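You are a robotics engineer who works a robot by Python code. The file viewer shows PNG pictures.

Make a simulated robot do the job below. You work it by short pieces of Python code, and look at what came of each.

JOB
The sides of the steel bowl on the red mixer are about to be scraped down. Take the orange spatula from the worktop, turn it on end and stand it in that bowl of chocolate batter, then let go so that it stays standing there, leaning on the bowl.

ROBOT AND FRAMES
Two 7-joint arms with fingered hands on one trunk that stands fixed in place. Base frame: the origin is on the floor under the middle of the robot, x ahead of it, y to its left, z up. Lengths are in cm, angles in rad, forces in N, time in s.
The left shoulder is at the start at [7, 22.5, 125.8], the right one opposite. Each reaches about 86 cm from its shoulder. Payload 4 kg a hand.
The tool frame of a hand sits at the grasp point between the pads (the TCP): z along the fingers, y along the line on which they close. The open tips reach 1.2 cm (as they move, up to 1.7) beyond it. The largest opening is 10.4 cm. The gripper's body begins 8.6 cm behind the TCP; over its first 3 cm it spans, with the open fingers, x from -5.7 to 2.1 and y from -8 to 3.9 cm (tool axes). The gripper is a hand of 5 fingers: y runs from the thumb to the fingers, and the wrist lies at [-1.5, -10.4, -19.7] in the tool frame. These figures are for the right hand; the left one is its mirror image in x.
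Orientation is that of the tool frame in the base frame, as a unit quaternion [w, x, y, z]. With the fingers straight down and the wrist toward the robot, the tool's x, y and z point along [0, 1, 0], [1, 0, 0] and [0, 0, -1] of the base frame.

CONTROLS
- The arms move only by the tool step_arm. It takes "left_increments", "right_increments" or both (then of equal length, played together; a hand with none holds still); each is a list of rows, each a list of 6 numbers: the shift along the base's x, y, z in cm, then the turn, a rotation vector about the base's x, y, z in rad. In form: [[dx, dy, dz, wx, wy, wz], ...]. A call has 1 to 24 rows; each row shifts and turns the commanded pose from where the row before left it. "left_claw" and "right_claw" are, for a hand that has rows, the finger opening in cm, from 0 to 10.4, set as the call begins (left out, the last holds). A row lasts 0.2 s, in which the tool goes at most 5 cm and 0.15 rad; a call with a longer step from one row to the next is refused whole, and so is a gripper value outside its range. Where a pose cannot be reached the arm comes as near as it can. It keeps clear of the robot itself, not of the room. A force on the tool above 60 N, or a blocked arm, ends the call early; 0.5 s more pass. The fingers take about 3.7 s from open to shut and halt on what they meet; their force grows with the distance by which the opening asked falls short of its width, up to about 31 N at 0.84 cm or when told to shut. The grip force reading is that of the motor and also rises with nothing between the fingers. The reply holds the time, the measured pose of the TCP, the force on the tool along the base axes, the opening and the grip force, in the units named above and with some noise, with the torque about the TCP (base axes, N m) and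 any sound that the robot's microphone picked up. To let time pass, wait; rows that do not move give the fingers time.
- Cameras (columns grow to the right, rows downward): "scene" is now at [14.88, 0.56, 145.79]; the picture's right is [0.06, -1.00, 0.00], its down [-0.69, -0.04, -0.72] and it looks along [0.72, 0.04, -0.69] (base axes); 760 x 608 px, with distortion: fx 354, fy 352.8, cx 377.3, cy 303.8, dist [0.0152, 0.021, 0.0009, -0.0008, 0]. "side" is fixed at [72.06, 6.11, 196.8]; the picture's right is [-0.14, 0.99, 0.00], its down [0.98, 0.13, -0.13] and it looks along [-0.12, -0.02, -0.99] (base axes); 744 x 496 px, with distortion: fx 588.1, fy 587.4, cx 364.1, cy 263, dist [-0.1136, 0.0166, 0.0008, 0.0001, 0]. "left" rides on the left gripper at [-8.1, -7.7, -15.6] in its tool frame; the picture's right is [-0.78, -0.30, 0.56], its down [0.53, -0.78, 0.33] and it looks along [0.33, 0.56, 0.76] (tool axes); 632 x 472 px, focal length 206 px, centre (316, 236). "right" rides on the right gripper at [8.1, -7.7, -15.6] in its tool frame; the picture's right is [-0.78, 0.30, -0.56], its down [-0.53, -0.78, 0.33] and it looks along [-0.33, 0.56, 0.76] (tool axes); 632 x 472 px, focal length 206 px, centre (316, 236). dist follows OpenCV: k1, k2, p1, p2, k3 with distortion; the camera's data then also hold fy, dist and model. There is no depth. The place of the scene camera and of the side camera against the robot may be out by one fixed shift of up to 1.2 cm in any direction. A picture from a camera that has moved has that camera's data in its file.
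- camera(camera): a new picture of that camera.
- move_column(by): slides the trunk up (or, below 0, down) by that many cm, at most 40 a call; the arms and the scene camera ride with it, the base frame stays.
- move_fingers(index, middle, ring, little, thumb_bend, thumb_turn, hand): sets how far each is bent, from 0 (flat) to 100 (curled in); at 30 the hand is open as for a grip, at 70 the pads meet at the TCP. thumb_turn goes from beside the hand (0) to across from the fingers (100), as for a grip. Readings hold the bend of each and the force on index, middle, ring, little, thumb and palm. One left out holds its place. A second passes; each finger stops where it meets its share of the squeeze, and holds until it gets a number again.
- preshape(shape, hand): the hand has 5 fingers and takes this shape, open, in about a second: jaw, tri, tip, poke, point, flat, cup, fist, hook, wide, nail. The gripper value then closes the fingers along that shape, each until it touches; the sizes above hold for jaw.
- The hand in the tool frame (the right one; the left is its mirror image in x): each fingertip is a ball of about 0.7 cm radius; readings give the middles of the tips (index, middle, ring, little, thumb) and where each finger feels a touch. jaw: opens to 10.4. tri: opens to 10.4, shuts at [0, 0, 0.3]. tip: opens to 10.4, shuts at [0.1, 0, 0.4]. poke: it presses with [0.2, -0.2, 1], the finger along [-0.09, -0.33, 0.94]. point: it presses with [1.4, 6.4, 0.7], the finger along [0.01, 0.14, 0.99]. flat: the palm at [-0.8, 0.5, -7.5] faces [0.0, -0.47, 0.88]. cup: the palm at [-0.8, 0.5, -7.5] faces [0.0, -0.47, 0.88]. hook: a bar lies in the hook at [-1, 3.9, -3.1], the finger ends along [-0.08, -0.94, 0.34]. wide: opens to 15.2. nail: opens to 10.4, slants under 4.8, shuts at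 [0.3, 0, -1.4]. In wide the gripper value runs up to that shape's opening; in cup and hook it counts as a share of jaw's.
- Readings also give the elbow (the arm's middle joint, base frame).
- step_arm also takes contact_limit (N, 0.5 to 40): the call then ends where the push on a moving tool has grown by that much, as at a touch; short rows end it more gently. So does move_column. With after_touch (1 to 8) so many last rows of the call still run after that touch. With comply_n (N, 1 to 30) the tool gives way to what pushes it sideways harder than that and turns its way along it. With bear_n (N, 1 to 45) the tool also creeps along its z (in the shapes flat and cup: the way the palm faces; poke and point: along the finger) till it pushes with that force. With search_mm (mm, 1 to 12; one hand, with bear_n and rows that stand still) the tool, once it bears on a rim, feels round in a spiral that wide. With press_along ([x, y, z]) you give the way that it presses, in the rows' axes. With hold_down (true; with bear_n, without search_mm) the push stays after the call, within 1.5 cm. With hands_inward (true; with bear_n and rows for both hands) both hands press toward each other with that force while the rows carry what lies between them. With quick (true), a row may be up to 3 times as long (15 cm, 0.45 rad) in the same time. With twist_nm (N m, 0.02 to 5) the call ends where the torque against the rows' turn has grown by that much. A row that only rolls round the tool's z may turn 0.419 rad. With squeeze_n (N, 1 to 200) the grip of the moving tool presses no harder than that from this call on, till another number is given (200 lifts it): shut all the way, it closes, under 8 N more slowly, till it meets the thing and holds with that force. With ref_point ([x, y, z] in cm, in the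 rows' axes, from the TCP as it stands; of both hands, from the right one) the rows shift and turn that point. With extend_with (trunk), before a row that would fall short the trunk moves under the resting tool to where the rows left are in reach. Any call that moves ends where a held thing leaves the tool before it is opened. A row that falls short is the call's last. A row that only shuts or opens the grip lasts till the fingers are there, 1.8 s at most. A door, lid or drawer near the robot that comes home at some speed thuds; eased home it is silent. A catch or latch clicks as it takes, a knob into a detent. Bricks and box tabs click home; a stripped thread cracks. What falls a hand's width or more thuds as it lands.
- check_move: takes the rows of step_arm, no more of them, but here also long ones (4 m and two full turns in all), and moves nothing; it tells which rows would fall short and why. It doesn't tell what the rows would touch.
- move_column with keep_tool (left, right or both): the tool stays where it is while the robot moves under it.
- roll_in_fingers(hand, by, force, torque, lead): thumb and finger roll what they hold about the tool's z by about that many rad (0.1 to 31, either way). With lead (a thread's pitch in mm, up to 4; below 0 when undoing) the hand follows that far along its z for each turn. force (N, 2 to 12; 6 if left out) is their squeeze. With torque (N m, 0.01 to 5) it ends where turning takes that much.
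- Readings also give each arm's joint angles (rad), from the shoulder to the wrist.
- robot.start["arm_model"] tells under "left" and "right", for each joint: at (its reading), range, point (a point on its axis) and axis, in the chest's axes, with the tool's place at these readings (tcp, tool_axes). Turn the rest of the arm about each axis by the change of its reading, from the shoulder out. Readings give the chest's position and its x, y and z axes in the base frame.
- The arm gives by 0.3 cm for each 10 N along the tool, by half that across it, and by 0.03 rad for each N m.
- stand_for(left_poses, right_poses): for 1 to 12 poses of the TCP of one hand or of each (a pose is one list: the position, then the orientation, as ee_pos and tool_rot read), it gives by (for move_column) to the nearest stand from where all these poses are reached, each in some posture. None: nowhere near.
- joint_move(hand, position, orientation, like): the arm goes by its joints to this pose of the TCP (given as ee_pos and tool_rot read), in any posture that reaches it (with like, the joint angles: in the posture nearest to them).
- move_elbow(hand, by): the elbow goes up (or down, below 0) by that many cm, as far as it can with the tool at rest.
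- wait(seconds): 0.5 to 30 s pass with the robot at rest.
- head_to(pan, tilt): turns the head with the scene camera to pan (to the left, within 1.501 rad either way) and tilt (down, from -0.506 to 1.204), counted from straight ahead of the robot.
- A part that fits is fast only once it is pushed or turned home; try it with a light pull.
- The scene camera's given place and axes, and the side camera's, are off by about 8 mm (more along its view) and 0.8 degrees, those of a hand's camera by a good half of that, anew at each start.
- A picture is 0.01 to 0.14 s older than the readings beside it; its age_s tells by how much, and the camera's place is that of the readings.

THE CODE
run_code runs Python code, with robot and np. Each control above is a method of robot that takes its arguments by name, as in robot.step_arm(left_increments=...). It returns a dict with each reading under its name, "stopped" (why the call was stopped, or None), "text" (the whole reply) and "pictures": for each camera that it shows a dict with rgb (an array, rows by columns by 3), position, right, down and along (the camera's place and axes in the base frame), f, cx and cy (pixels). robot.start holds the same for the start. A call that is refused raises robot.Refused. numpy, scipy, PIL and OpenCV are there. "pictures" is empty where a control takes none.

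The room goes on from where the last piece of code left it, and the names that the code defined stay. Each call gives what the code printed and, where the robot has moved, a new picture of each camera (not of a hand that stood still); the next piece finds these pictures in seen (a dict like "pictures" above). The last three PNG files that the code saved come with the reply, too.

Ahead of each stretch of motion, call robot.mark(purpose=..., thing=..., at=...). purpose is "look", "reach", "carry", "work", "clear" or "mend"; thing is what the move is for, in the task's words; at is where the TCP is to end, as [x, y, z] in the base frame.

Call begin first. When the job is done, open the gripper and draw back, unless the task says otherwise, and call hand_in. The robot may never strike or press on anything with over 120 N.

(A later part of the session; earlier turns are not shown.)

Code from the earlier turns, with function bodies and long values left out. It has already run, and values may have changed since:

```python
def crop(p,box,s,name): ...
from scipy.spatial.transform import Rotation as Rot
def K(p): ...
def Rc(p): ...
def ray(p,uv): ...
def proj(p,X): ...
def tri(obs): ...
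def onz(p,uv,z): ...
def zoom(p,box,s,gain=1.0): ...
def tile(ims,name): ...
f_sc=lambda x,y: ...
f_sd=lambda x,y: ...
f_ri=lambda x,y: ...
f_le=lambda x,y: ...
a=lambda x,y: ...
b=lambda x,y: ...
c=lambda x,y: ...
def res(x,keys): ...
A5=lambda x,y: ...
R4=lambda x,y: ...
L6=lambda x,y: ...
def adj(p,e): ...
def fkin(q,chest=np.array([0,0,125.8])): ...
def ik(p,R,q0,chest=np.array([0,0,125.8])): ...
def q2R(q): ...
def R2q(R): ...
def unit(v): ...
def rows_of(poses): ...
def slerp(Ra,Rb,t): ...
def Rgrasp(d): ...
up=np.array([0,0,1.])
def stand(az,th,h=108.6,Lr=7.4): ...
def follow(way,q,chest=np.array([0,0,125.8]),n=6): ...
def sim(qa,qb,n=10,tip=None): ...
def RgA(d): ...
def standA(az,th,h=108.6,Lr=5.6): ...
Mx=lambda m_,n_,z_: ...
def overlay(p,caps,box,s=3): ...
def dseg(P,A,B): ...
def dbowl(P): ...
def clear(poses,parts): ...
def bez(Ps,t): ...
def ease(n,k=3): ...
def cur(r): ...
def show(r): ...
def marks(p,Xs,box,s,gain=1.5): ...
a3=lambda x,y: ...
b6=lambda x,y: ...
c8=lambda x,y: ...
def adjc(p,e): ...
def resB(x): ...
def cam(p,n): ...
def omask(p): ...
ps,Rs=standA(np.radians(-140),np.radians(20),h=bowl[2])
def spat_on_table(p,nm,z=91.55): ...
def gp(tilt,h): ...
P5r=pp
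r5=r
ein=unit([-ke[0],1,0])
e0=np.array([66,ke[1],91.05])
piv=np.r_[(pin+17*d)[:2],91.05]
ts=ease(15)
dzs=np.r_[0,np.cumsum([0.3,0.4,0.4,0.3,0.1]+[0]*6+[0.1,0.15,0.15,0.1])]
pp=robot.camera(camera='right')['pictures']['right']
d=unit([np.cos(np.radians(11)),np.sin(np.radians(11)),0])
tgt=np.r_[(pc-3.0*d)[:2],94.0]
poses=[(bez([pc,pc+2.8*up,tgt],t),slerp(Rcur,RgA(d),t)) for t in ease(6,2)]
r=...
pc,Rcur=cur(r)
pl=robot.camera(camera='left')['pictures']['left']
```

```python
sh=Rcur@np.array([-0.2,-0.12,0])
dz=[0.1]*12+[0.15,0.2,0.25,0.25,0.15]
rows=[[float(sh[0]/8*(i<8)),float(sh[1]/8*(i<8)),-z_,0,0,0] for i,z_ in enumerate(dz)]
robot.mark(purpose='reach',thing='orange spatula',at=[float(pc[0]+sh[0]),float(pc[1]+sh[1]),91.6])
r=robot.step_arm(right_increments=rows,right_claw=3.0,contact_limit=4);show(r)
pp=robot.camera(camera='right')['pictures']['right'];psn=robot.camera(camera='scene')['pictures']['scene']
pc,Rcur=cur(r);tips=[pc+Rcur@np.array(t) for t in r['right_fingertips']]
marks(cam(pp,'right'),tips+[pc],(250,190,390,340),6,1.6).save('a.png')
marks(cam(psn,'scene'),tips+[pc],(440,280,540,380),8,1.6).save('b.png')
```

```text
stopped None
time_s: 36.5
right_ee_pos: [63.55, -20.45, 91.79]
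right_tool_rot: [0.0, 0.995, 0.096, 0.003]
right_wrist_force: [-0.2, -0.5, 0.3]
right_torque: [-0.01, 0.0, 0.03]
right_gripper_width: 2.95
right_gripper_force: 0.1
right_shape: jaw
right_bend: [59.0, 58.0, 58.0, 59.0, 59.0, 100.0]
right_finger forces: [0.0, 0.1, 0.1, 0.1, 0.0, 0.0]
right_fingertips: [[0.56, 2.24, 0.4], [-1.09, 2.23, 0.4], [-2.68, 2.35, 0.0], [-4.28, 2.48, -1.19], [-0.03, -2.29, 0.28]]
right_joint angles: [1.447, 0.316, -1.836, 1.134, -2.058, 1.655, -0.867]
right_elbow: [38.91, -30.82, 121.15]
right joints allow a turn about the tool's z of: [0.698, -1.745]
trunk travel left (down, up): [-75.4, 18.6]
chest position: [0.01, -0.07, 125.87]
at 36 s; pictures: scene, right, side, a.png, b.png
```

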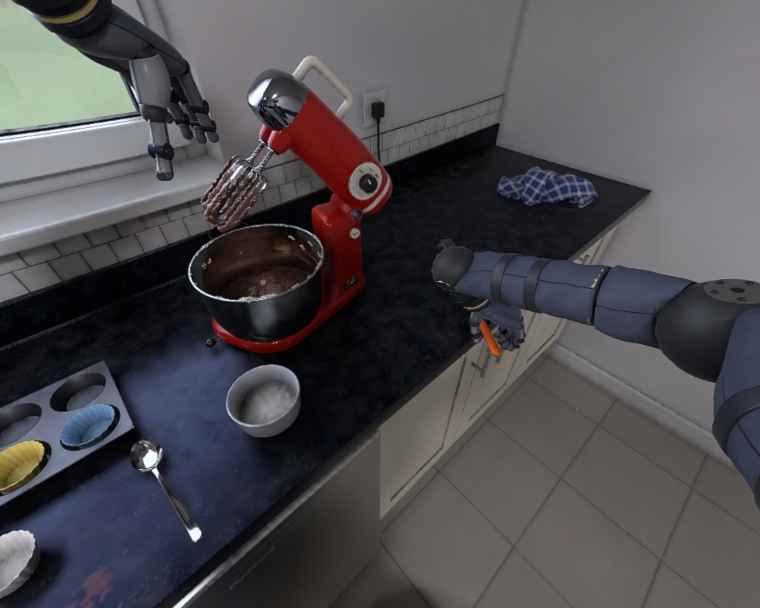

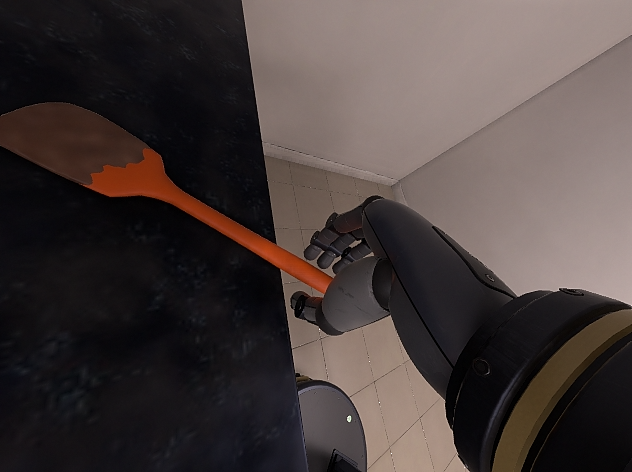

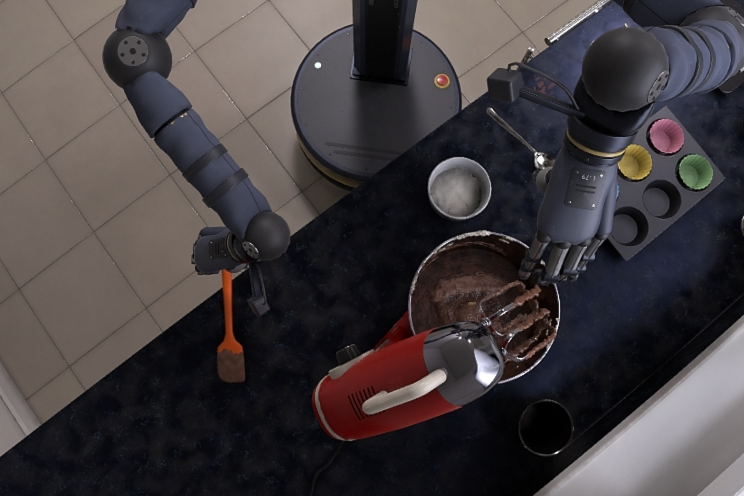

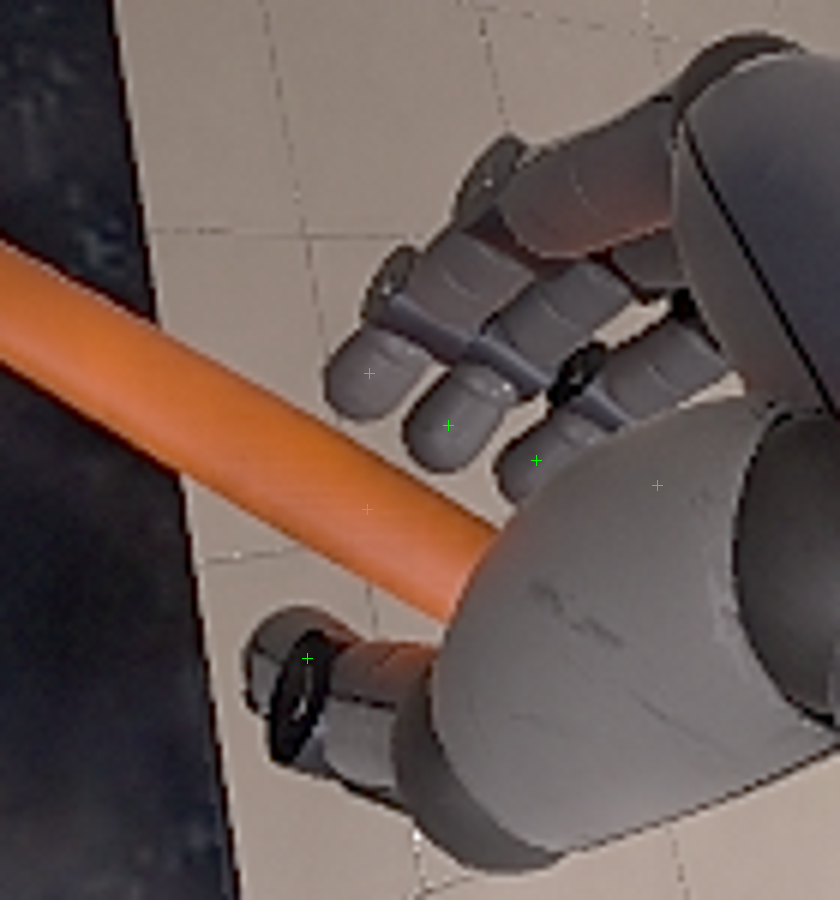

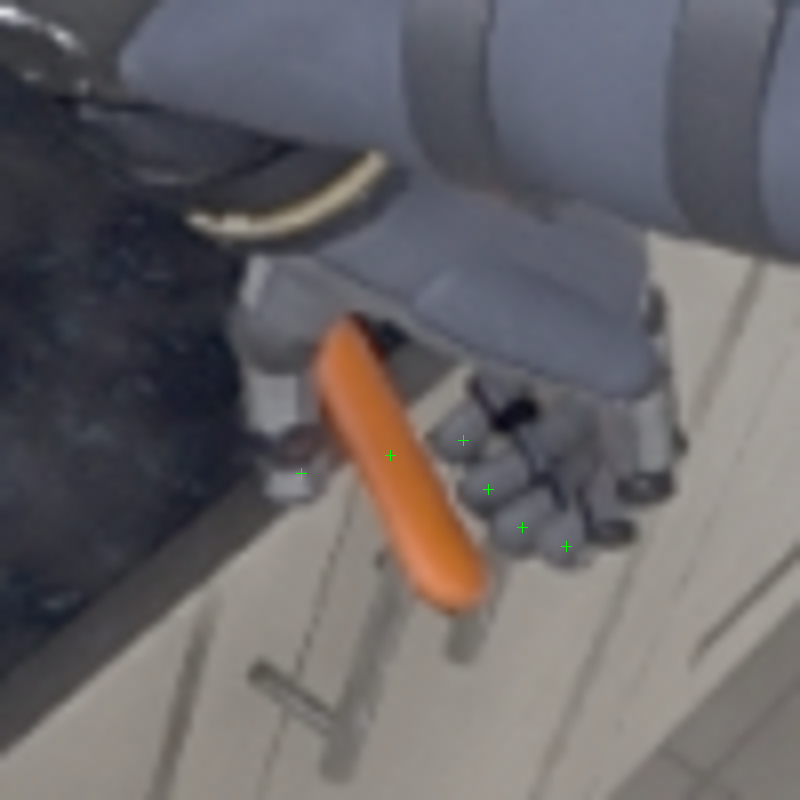

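```python
r=robot.step_arm(right_increments=[[0,-0.05,-0.16,0,0,0]]+[[0]*6]*6,right_claw=0,squeeze_n=15);show(r)
pp=robot.camera(camera='right')['pictures']['right'];psn=robot.camera(camera='scene')['pictures']['scene']
tile([zoom(pp,(250,190,390,340),5,1.6),zoom(psn,(440,280,540,380),7,1.6)],'a.png')
```

```text
stopped None
time_s: 38.1
right_ee_pos: [63.46, -20.52, 91.63]
right_tool_rot: [-0.002, 0.995, 0.097, 0.001]
right_wrist_force: [0.9, 0.2, -0.1]
right_mean force: [0.02, 0.02, 0.35]
right_torque: [0.0, 0.03, 0.01]
right_gripper_width: 0.95
right_gripper_force: 14.6
right_shape: jaw
right_bend: [65.0, 67.0, 67.0, 70.0, 65.0, 100.0]
right_finger forces: [8.2, 3.4, 1.7, 0.0, 13.1, 0.0]
right_fingertips: [[0.5, 1.23, 0.41], [-1.07, 1.07, 0.36], [-2.74, 1.09, 0.16], [-4.26, 0.77, -1.18], [0.12, -1.35, 0.32]]
right_touch: [[0.58, 0.79, 0.33], [-1.21, 0.67, 0.16], [-2.72, 0.58, 0.01], -, [0.08, -0.91, 0.1]]
right_joint angles: [1.445, 0.316, -1.838, 1.131, -2.059, 1.651, -0.869]
right_elbow: [38.89, -31.18, 121.08]
right joints allow a turn about the tool's z of: [0.698, -1.745]
trunk travel left (down, up): [-75.4, 18.6]
chest position: [0.01, -0.07, 125.87]
at 38 s; pictures: scene, right, side, a.png
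```

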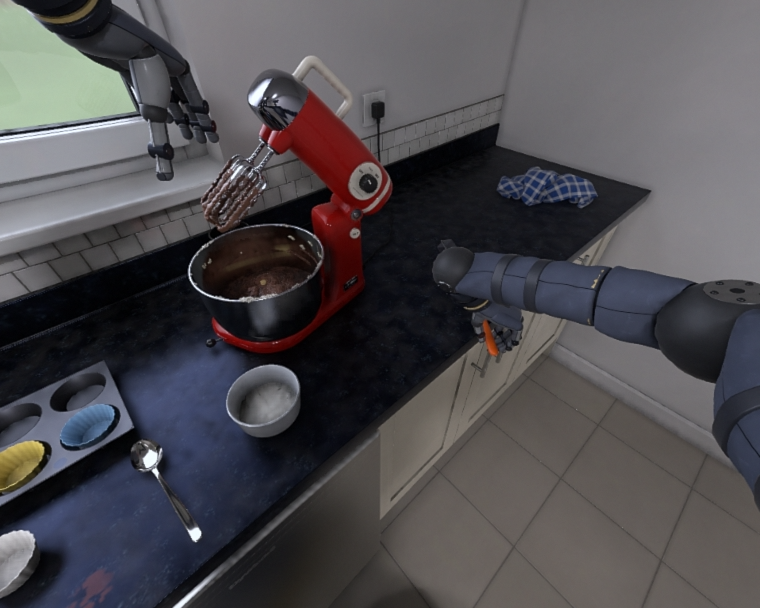

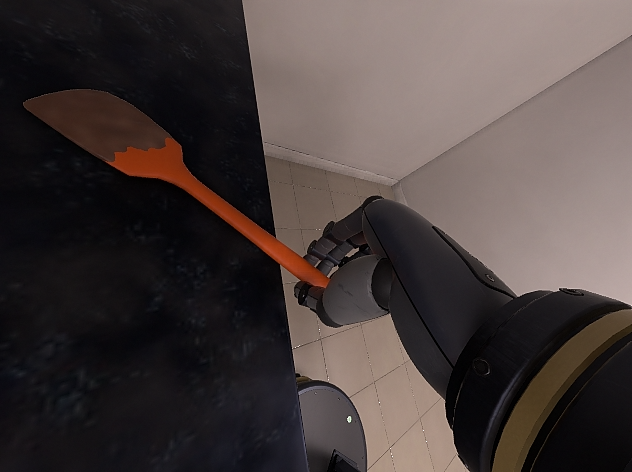

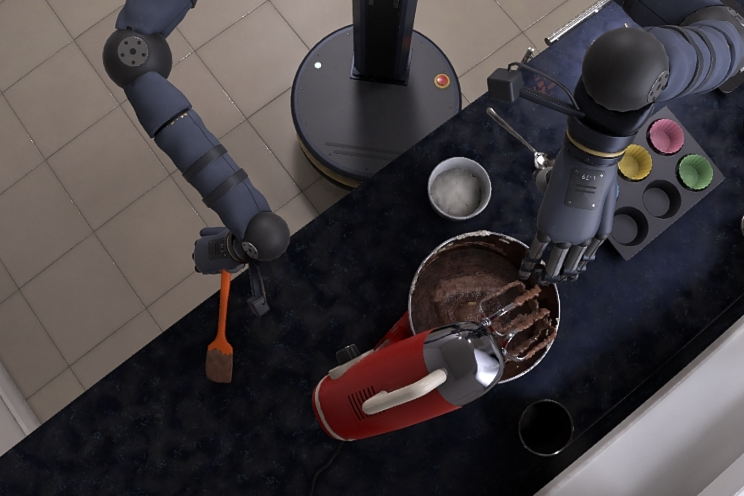

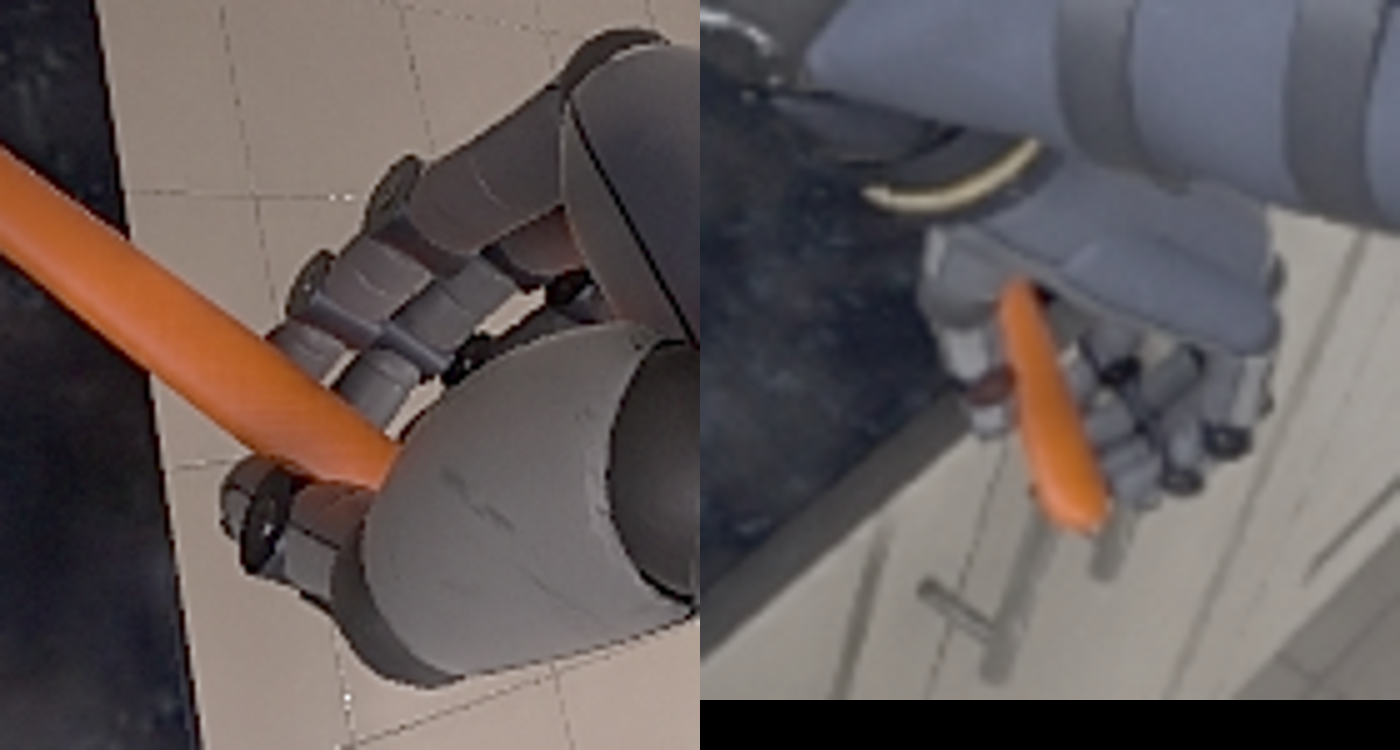

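```python
P6r=pp;r6=r;P6=dict(seen)
robot.mark(purpose='carry',thing='orange spatula',at=[float(v) for v in ps])
r=robot.step_arm(right_increments=[[0,y_,z_,0,0,0] for y_,z_ in((0,0.3),(0,0.6),(0.1,0.8),(0.6,0.9),(0.9,0.9),(0.7,0.6))]);show(r)
pp=robot.camera(camera='right')['pictures']['right']
tile([zoom(P6r,(0,60,360,340),2,1.5),zoom(pp,(0,60,360,340),2,1.5)],'a.png')
psd=robot.camera(camera='side')['pictures']['side'];pl=robot.camera(camera='left')['pictures']['left']
tile([zoom(psd,(190,260,270,400),6,1.5),zoom(pl,(470,100,600,200),6,1.5)],'b.png')
```

```text
stopped None
time_s: 39.8
right_ee_pos: [63.47, -18.1, 95.59]
right_tool_rot: [-0.001, 0.995, 0.096, 0.002]
right_wrist_force: [0.2, -0.2, -0.2]
right_torque: [0.0, -0.03, 0.02]
right_gripper_width: 0.75
right_gripper_force: 15.0
right_shape: jaw
right_bend: [71.0, 71.0, 70.0, 71.0, 68.0, 100.0]
right_finger forces: [1.1, 0.0, 0.1, 0.0, 0.0, 0.1]
right_fingertips: [[0.51, 0.64, 0.32], [-1.0, 0.53, 0.06], [-2.7, 0.89, -0.1], [-4.2, 0.66, -1.19], [0.0, -0.24, -0.06]]
right_touch: [[0.71, 1.03, -1.35], -, -, -, -]
right_joint angles: [1.506, 0.286, -1.808, 1.157, -2.019, 1.73, -0.864]
right_elbow: [39.32, -29.73, 123.23]
right joints allow a turn about the tool's z of: [0.873, -1.92]
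trunk travel left (down, up): [-75.4, 18.6]
chest position: [0.0, -0.07, 125.87]
at 40 s; pictures: scene, right, side, a.png, b.png
```

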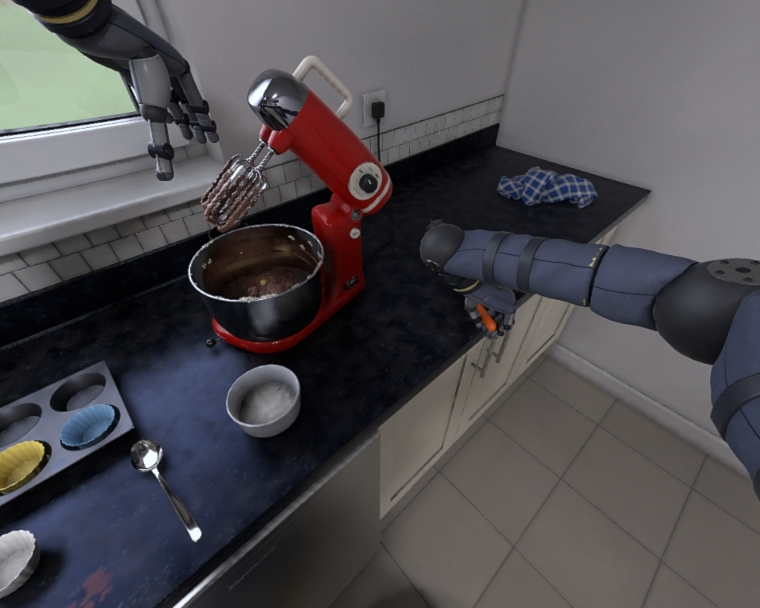

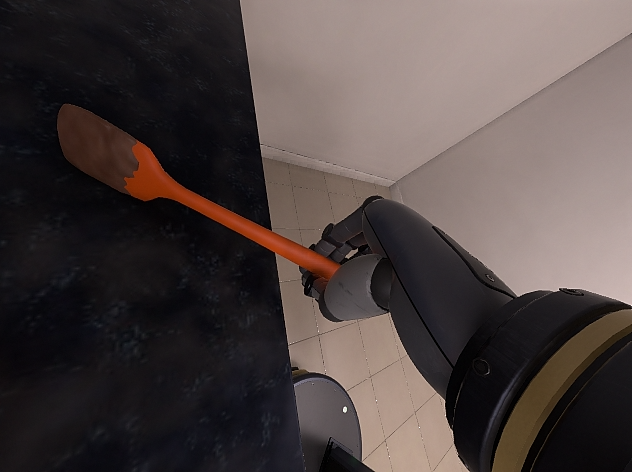

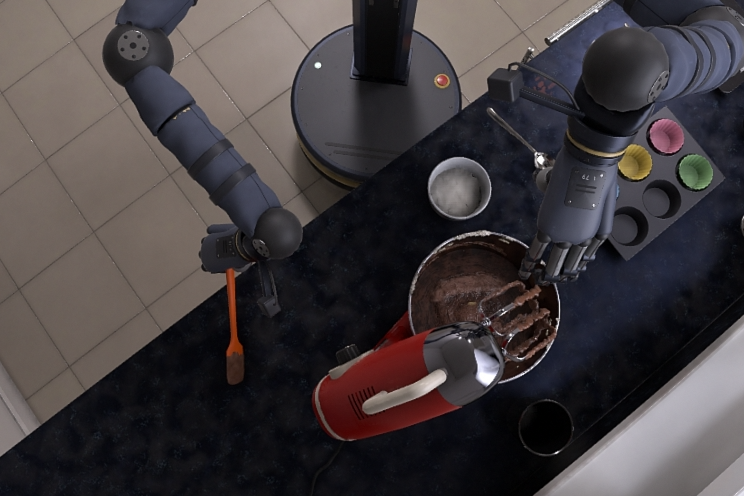

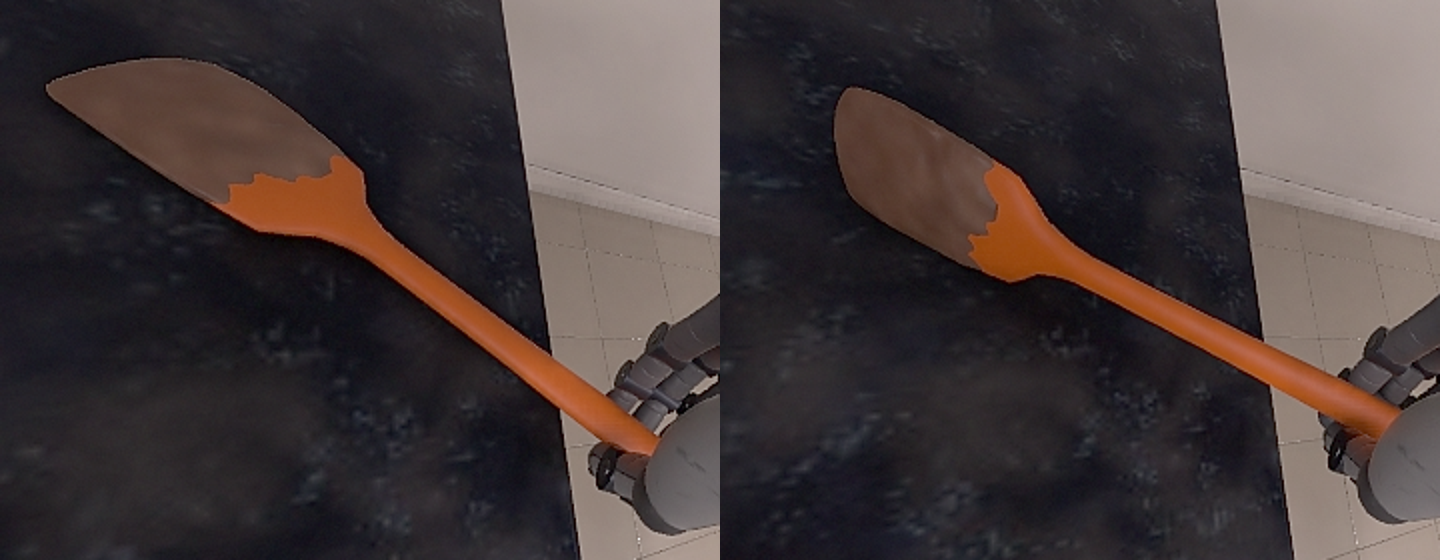

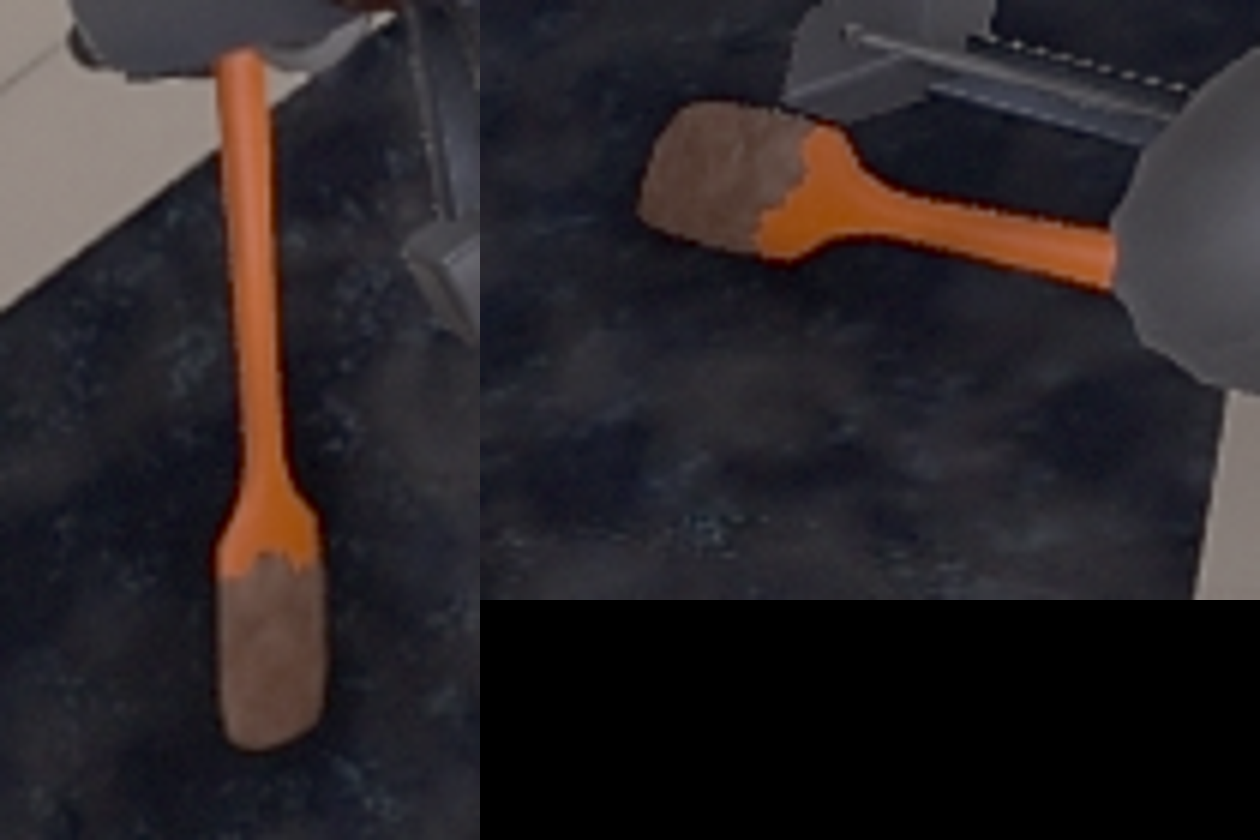

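```python
pc,Rcur=cur(r);r7=r
psn=robot.camera(camera='scene')['pictures']['scene']
cr,cs,cl,cn=cam(pp,'right'),cam(psd,'side'),cam(pl,'left'),cam(psn,'scene')
fr=lambda x,y:((x-720)/2,60+y/2);fs=lambda x,y:(190+x/6,260+y/6);fl=lambda x,y:(470+(x-480)/6,100+y/6)
W={}
for k,(a_,b_,c_) in{'corner':((845,88),(235,748),(690,103)),'sh_hi':((997,164),(220,577),(818,123)),'sh_lo':((980,268),(323,565),(758,253)),'neck':((1068,264),(263,470),(885,213))}.items():
    W[k],e=tri([(cr,fr(*a_)),(cs,fs(*b_)),(cl,fl(*c_))]);print(k,W[k],e,(W[k]-pc)@Rcur)
def plane(p,u1,u2):
    o,v1=ray(p,u1);_,v2=ray(p,u2);n=unit(np.cross(v1,v2));return n,n@o
n1,k1_=plane(cr,fr(1068,264),fr(1370,415));n2,k2_=plane(cs,fs(263,470),fs(241,60))
for x_ in(0,-4):
    X=np.linalg.solve(np.array([n1,n2,Rcur[:,0]]),[k1_,k2_,Rcur[:,0]@pc+x_]);print('handle',X,(X-pc)@Rcur)
    if x_==0:H0=X
# finger joints from earlier pictures
def tool_pt(p,rr,uv,x_):
    p_,R_=cur(rr);o,v=ray(cam(p,'right'),uv);o=(o-p_)@R_;v=v@R_;return o+v*(x_-o[0])/v[0]
z6=lambda x,y:(250+x/6,190+y/6);z5=lambda x,y:(250+x/5,190+y/5)
print('mid100 DIP',tool_pt(P5r,r5,z6(537,483),-0.2),'PIP',tool_pt(P5r,r5,z6(672,410),-0.2))
print('idx65 DIP',tool_pt(P6r,r6,z5(308,283),1.3),'PIP',tool_pt(P6r,r6,z5(392,195),1.4))
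tile([zoom(pp,(250,190,390,340),6,1.8),zoom(psn,(445,265,535,355),8,1.6)],'a.png')
```

```text
corner [ 84.06 -16.09  95.06] [0.33 0.11 0.36] [20.6   1.96  0.62]
sh_hi [ 79.24 -16.75  96.57] [0.34 0.06 0.37] [15.74  1.69 -0.92]
sh_lo [ 78.61 -14.92  92.29] [0.33 0.17 0.24] [15.46 -0.22  3.36]
neck [ 75.99 -16.41  94.91] [0.25 0.1  0.17] [12.61  0.74  0.74]
handle [ 63.51 -18.37  98.04] [-0.    0.26 -2.45]
handle [ 59.54 -18.93  99.26] [-4.    0.06 -3.68]
mid100 DIP [-0.2  -0.48 -3.71] PIP [-0.2  -0.05 -5.92]
idx65 DIP [ 1.3   2.1  -0.67] PIP [ 1.4   3.07 -2.89]
at 40 s; pictures: a.png
```

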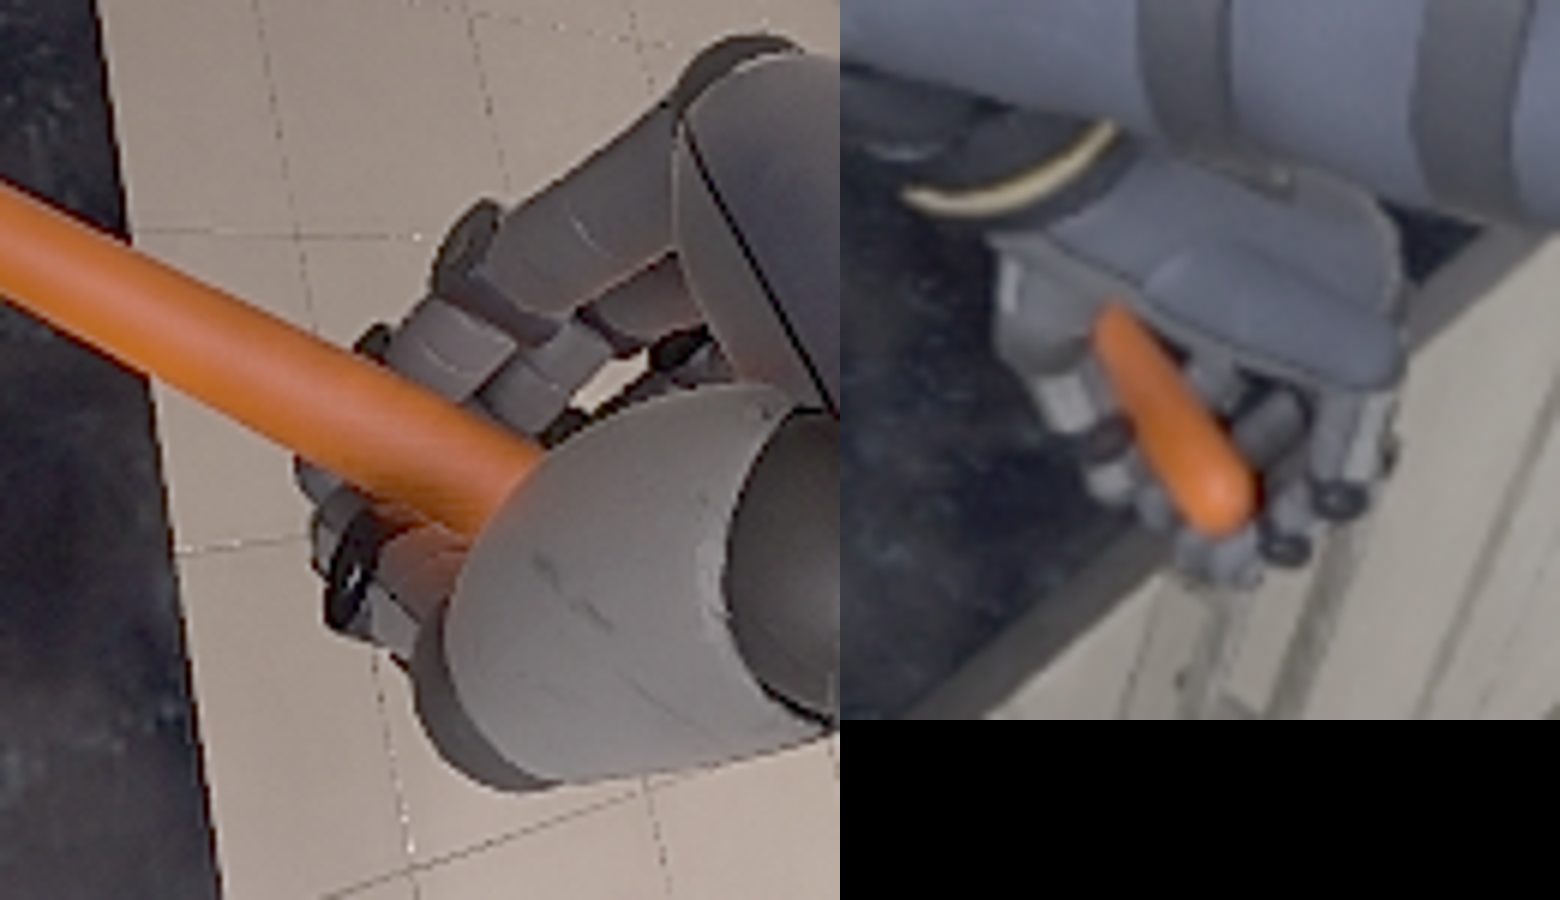

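```python
Hc=pc+Rcur@np.array([0,0.25,-2.2]);ax=unit(W['neck']-Hc);piv=Hc+19.5*ax
sgn=1 if (Rot.from_rotvec(ax*0.1).as_matrix()@Rcur)[2,1]<Rcur[2,1] else -1
poses=[]
for t in ease(13):
    Ra=Rot.from_rotvec(sgn*ax*np.radians(55)*t).as_matrix();Rz=Rot.from_rotvec([0,0,-np.radians(12)*t]).as_matrix()
    p_=Hc+Ra@(pc-Hc)+0.8*t*ax
    poses.append((piv+Rz@(p_-piv),Rz@Ra@Rcur))
print(sgn,poses[-1]);follow([poses[0],poses[6],poses[-1]],np.array(r['right_joint angles']))
ck=robot.check_move(right_increments=rows_of(poses))['text'];print(ck)
if ck.startswith('every'):
    robot.mark(purpose='mend',thing='orange spatula',at=[float(v) for v in poses[-1][0]])
    r=robot.step_arm(right_increments=rows_of(poses));show(r)
    pp=robot.camera(camera='right')['pictures']['right'];psn=robot.camera(camera='scene')['pictures']['scene']
    tile([zoom(pp,(250,190,390,340),6,1.8),zoom(psn,(425,265,515,355),8,1.6)],'a.png')
```

```text
1 (array([ 64.44, -12.54,  96.51]), array([[ 0.97, -0.18,  0.14],
       [-0.22, -0.57,  0.79],
       [-0.06, -0.8 , -0.59]]))
  [ 63.67 -15.39  95.81] [ 1.45  0.39 -1.6   1.12 -1.8   1.6  -0.83] 0.0 elb [ 38.02 -33.18 121.87] wr [ 62.19 -14.05 118.08]
  [ 64.44 -12.54  96.51] [ 1.3   0.54 -1.37  1.15 -1.56  1.36 -0.77] 0.0 elb [ 35.37 -37.71 118.36] wr [ 62.05 -21.88 116.68]
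every row is in reach
right fingertips at the last pose, as now bent (base frame): [[64.9, -13.0, 95.9], [63.4, -12.8, 96.2], [61.7, -12.7, 96.1], [60.1, -13.2, 97.0], [64.5, -12.7, 96.9]]
stopped None
time_s: 42.8
right_ee_pos: [64.63, -12.6, 96.74]
right_tool_rot: [-0.448, 0.887, -0.11, 0.022]
right_wrist_force: [0.2, -0.3, -0.5]
right_torque: [0.04, 0.01, -0.02]
right_gripper_width: 0.03
right_gripper_force: 14.9
right_shape: jaw
right_bend: [70.0, 71.0, 70.0, 71.0, 72.0, 100.0]
right_finger forces: [2.3, 0.0, 0.0, 0.0, 0.1, 0.0]
right_fingertips: [[0.63, 0.61, 0.39], [-1.11, 0.34, 0.3], [-2.7, 0.89, -0.1], [-4.2, 0.66, -1.19], [-0.02, -0.24, 0.01]]
right_touch: [[0.79, 0.83, -1.39], -, -, -, -]
right_joint angles: [1.306, 0.536, -1.372, 1.152, -1.562, 1.372, -0.78]
right_elbow: [35.34, -37.89, 118.68]
right joints allow a turn about the tool's z of: [0.873, -3.316]
trunk travel left (down, up): [-75.4, 18.6]
chest position: [0.0, -0.08, 125.87]
at 43 s; pictures: scene, right, side, a.png
```

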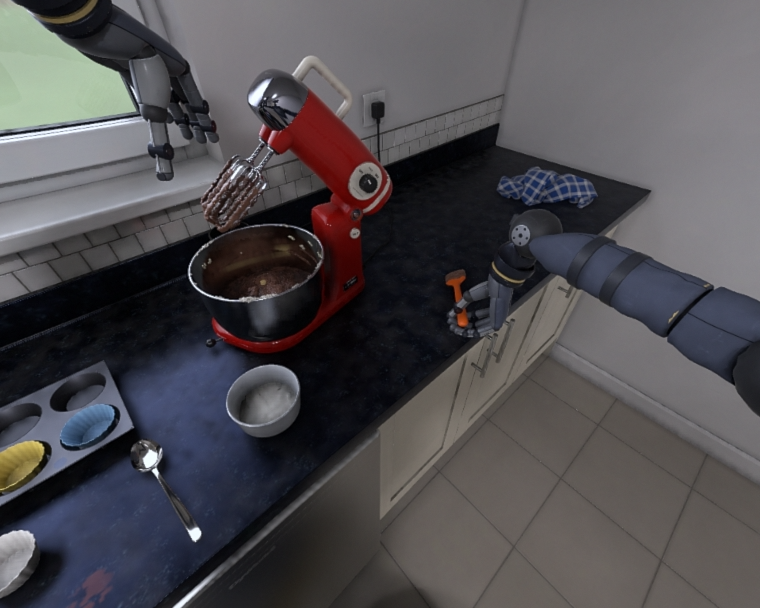

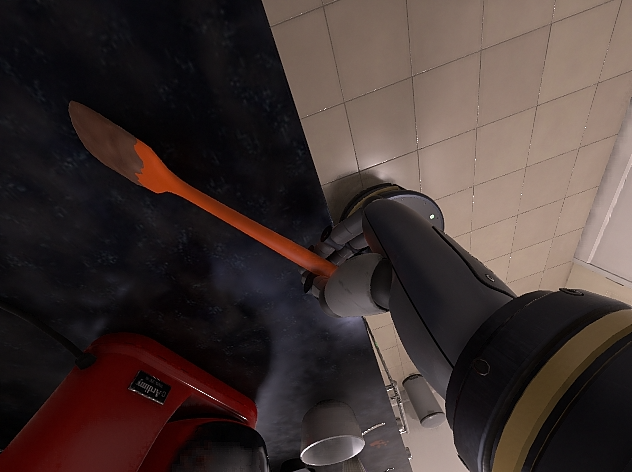

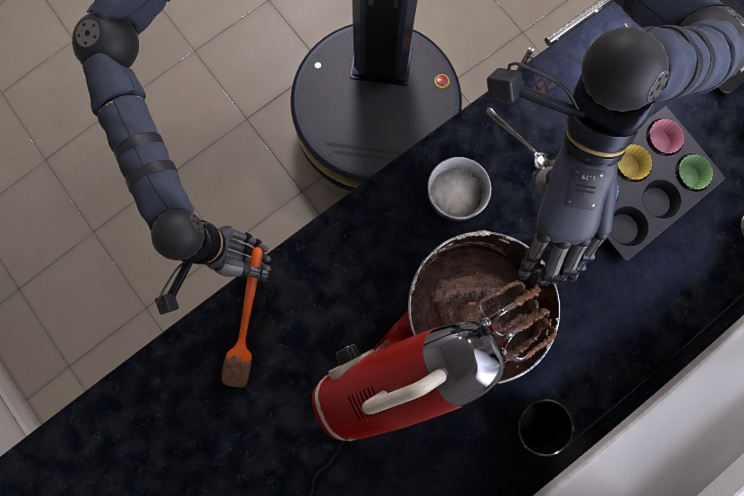

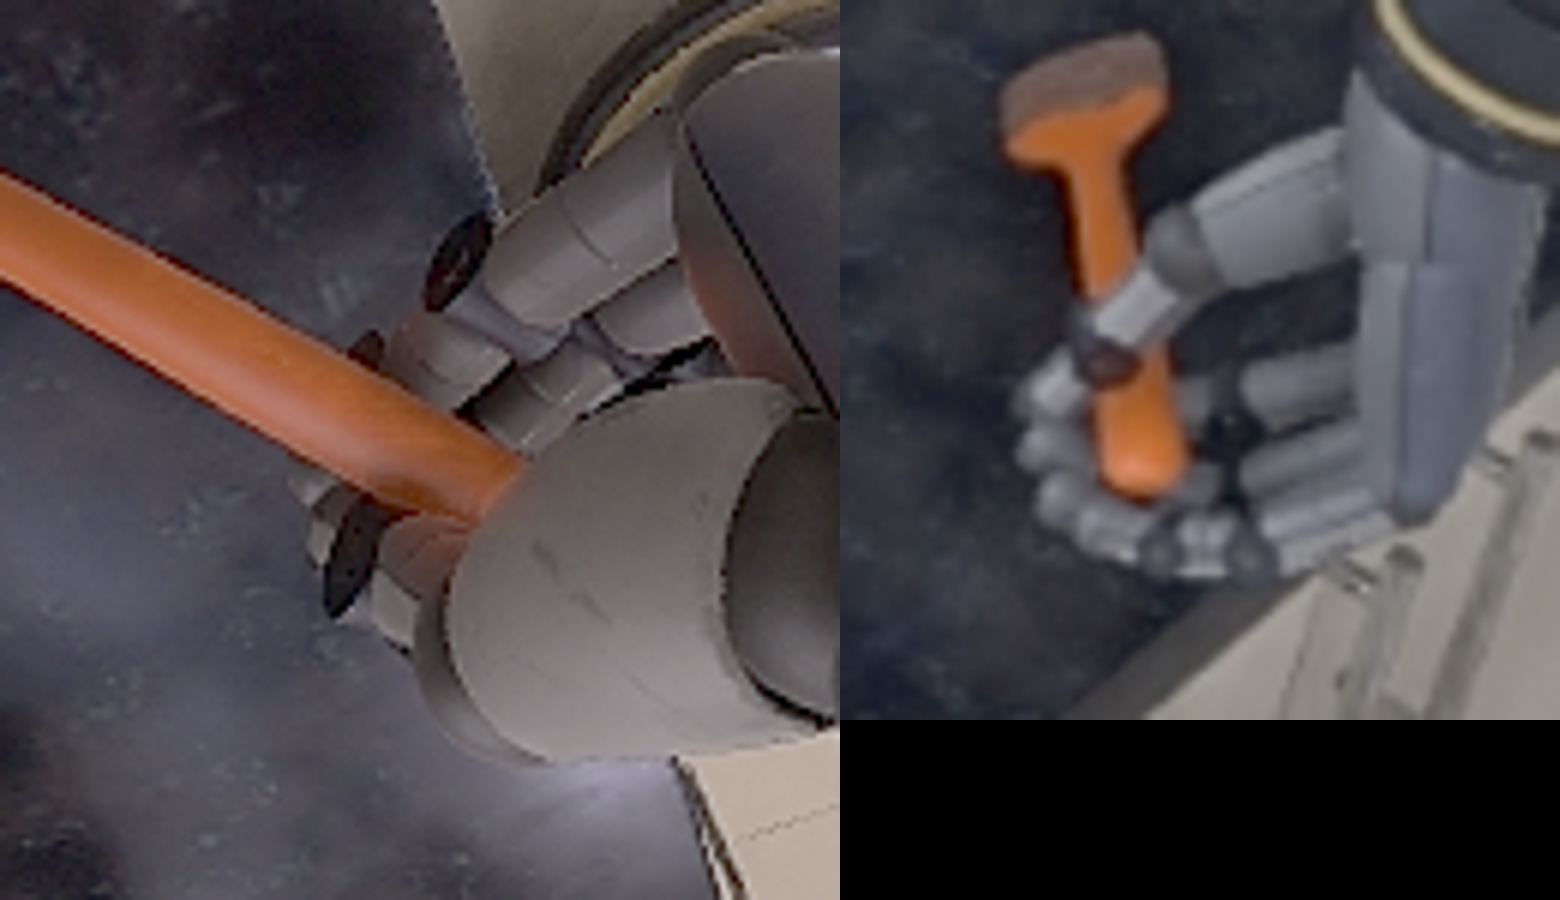

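```python
robot.mark(purpose='mend',thing='orange spatula',at=[float(v) for v in r['right_ee_pos']])
r=robot.move_fingers(hand='right',thumb_bend=48);show(r)
im1=zoom(robot.camera(camera='scene')['pictures']['scene'],(425,260,525,355),7,1.6)
r=robot.move_fingers(hand='right',index=100,middle=100,ring=100,little=100);show(r)
pp=robot.camera(camera='right')['pictures']['right'];psn=robot.camera(camera='scene')['pictures']['scene'];psd=robot.camera(camera='side')['pictures']['side']
tile([im1,zoom(psn,(425,260,525,355),7,1.6)],'a.png')
tile([zoom(pp,(250,190,390,340),6,1.8),zoom(psd,(190,215,290,400),5,1.6)],'b.png')
```

```text
stopped None
time_s: 44.0
right_ee_pos: [64.65, -12.6, 96.75]
right_tool_rot: [-0.448, 0.887, -0.109, 0.022]
right_wrist_force: [0.3, -0.9, -0.9]
right_mean force: [-0.27, -0.07, -0.24]
right_torque: [0.02, 0.0, 0.0]
right_gripper_width: 1.92
right_gripper_force: 0.3
right_shape: fingers
right_bend: [74.0, 72.0, 70.0, 71.0, 57.0, 100.0]
right_finger forces: [0.3, 0.0, 0.0, 0.1, 0.0, 0.0]
right_fingertips: [[0.52, -0.49, -0.17], [-1.12, -0.01, 0.12], [-2.7, 0.89, -0.1], [-4.2, 0.66, -1.19], [-0.52, -3.74, 0.29]]
right_joint angles: [1.307, 0.536, -1.372, 1.152, -1.562, 1.372, -0.78]
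right_elbow: [35.34, -37.89, 118.68]
trunk travel left (down, up): [-75.4, 18.6]
chest position: [0.01, -0.08, 125.87]
stopped None
time_s: 45.2
right_ee_pos: [64.64, -12.6, 96.75]
right_tool_rot: [-0.448, 0.887, -0.109, 0.022]
right_wrist_force: [-0.3, -0.8, -0.7]
right_mean force: [0.18, -0.13, -0.24]
right_torque: [-0.02, 0.0, 0.02]
right_gripper_width: 1.74
right_gripper_force: 0.3
right_shape: fingers
right_bend: [76.0, 82.0, 80.0, 80.0, 58.0, 100.0]
right_finger forces: [0.1, 0.1, 0.1, 0.0, 0.0, 0.1]
right_fingertips: [[0.48, -0.83, -0.57], [-0.98, -1.98, -1.7], [-2.34, -1.58, -1.85], [-3.44, -1.32, -2.42], [-0.44, -3.76, 0.35]]
right_joint angles: [1.306, 0.536, -1.372, 1.152, -1.562, 1.372, -0.78]
right_elbow: [35.34, -37.89, 118.68]
trunk travel left (down, up): [-75.4, 18.6]
chest position: [0.01, -0.08, 125.87]
at 45 s; pictures: scene, right, side, a.png, b.png
```

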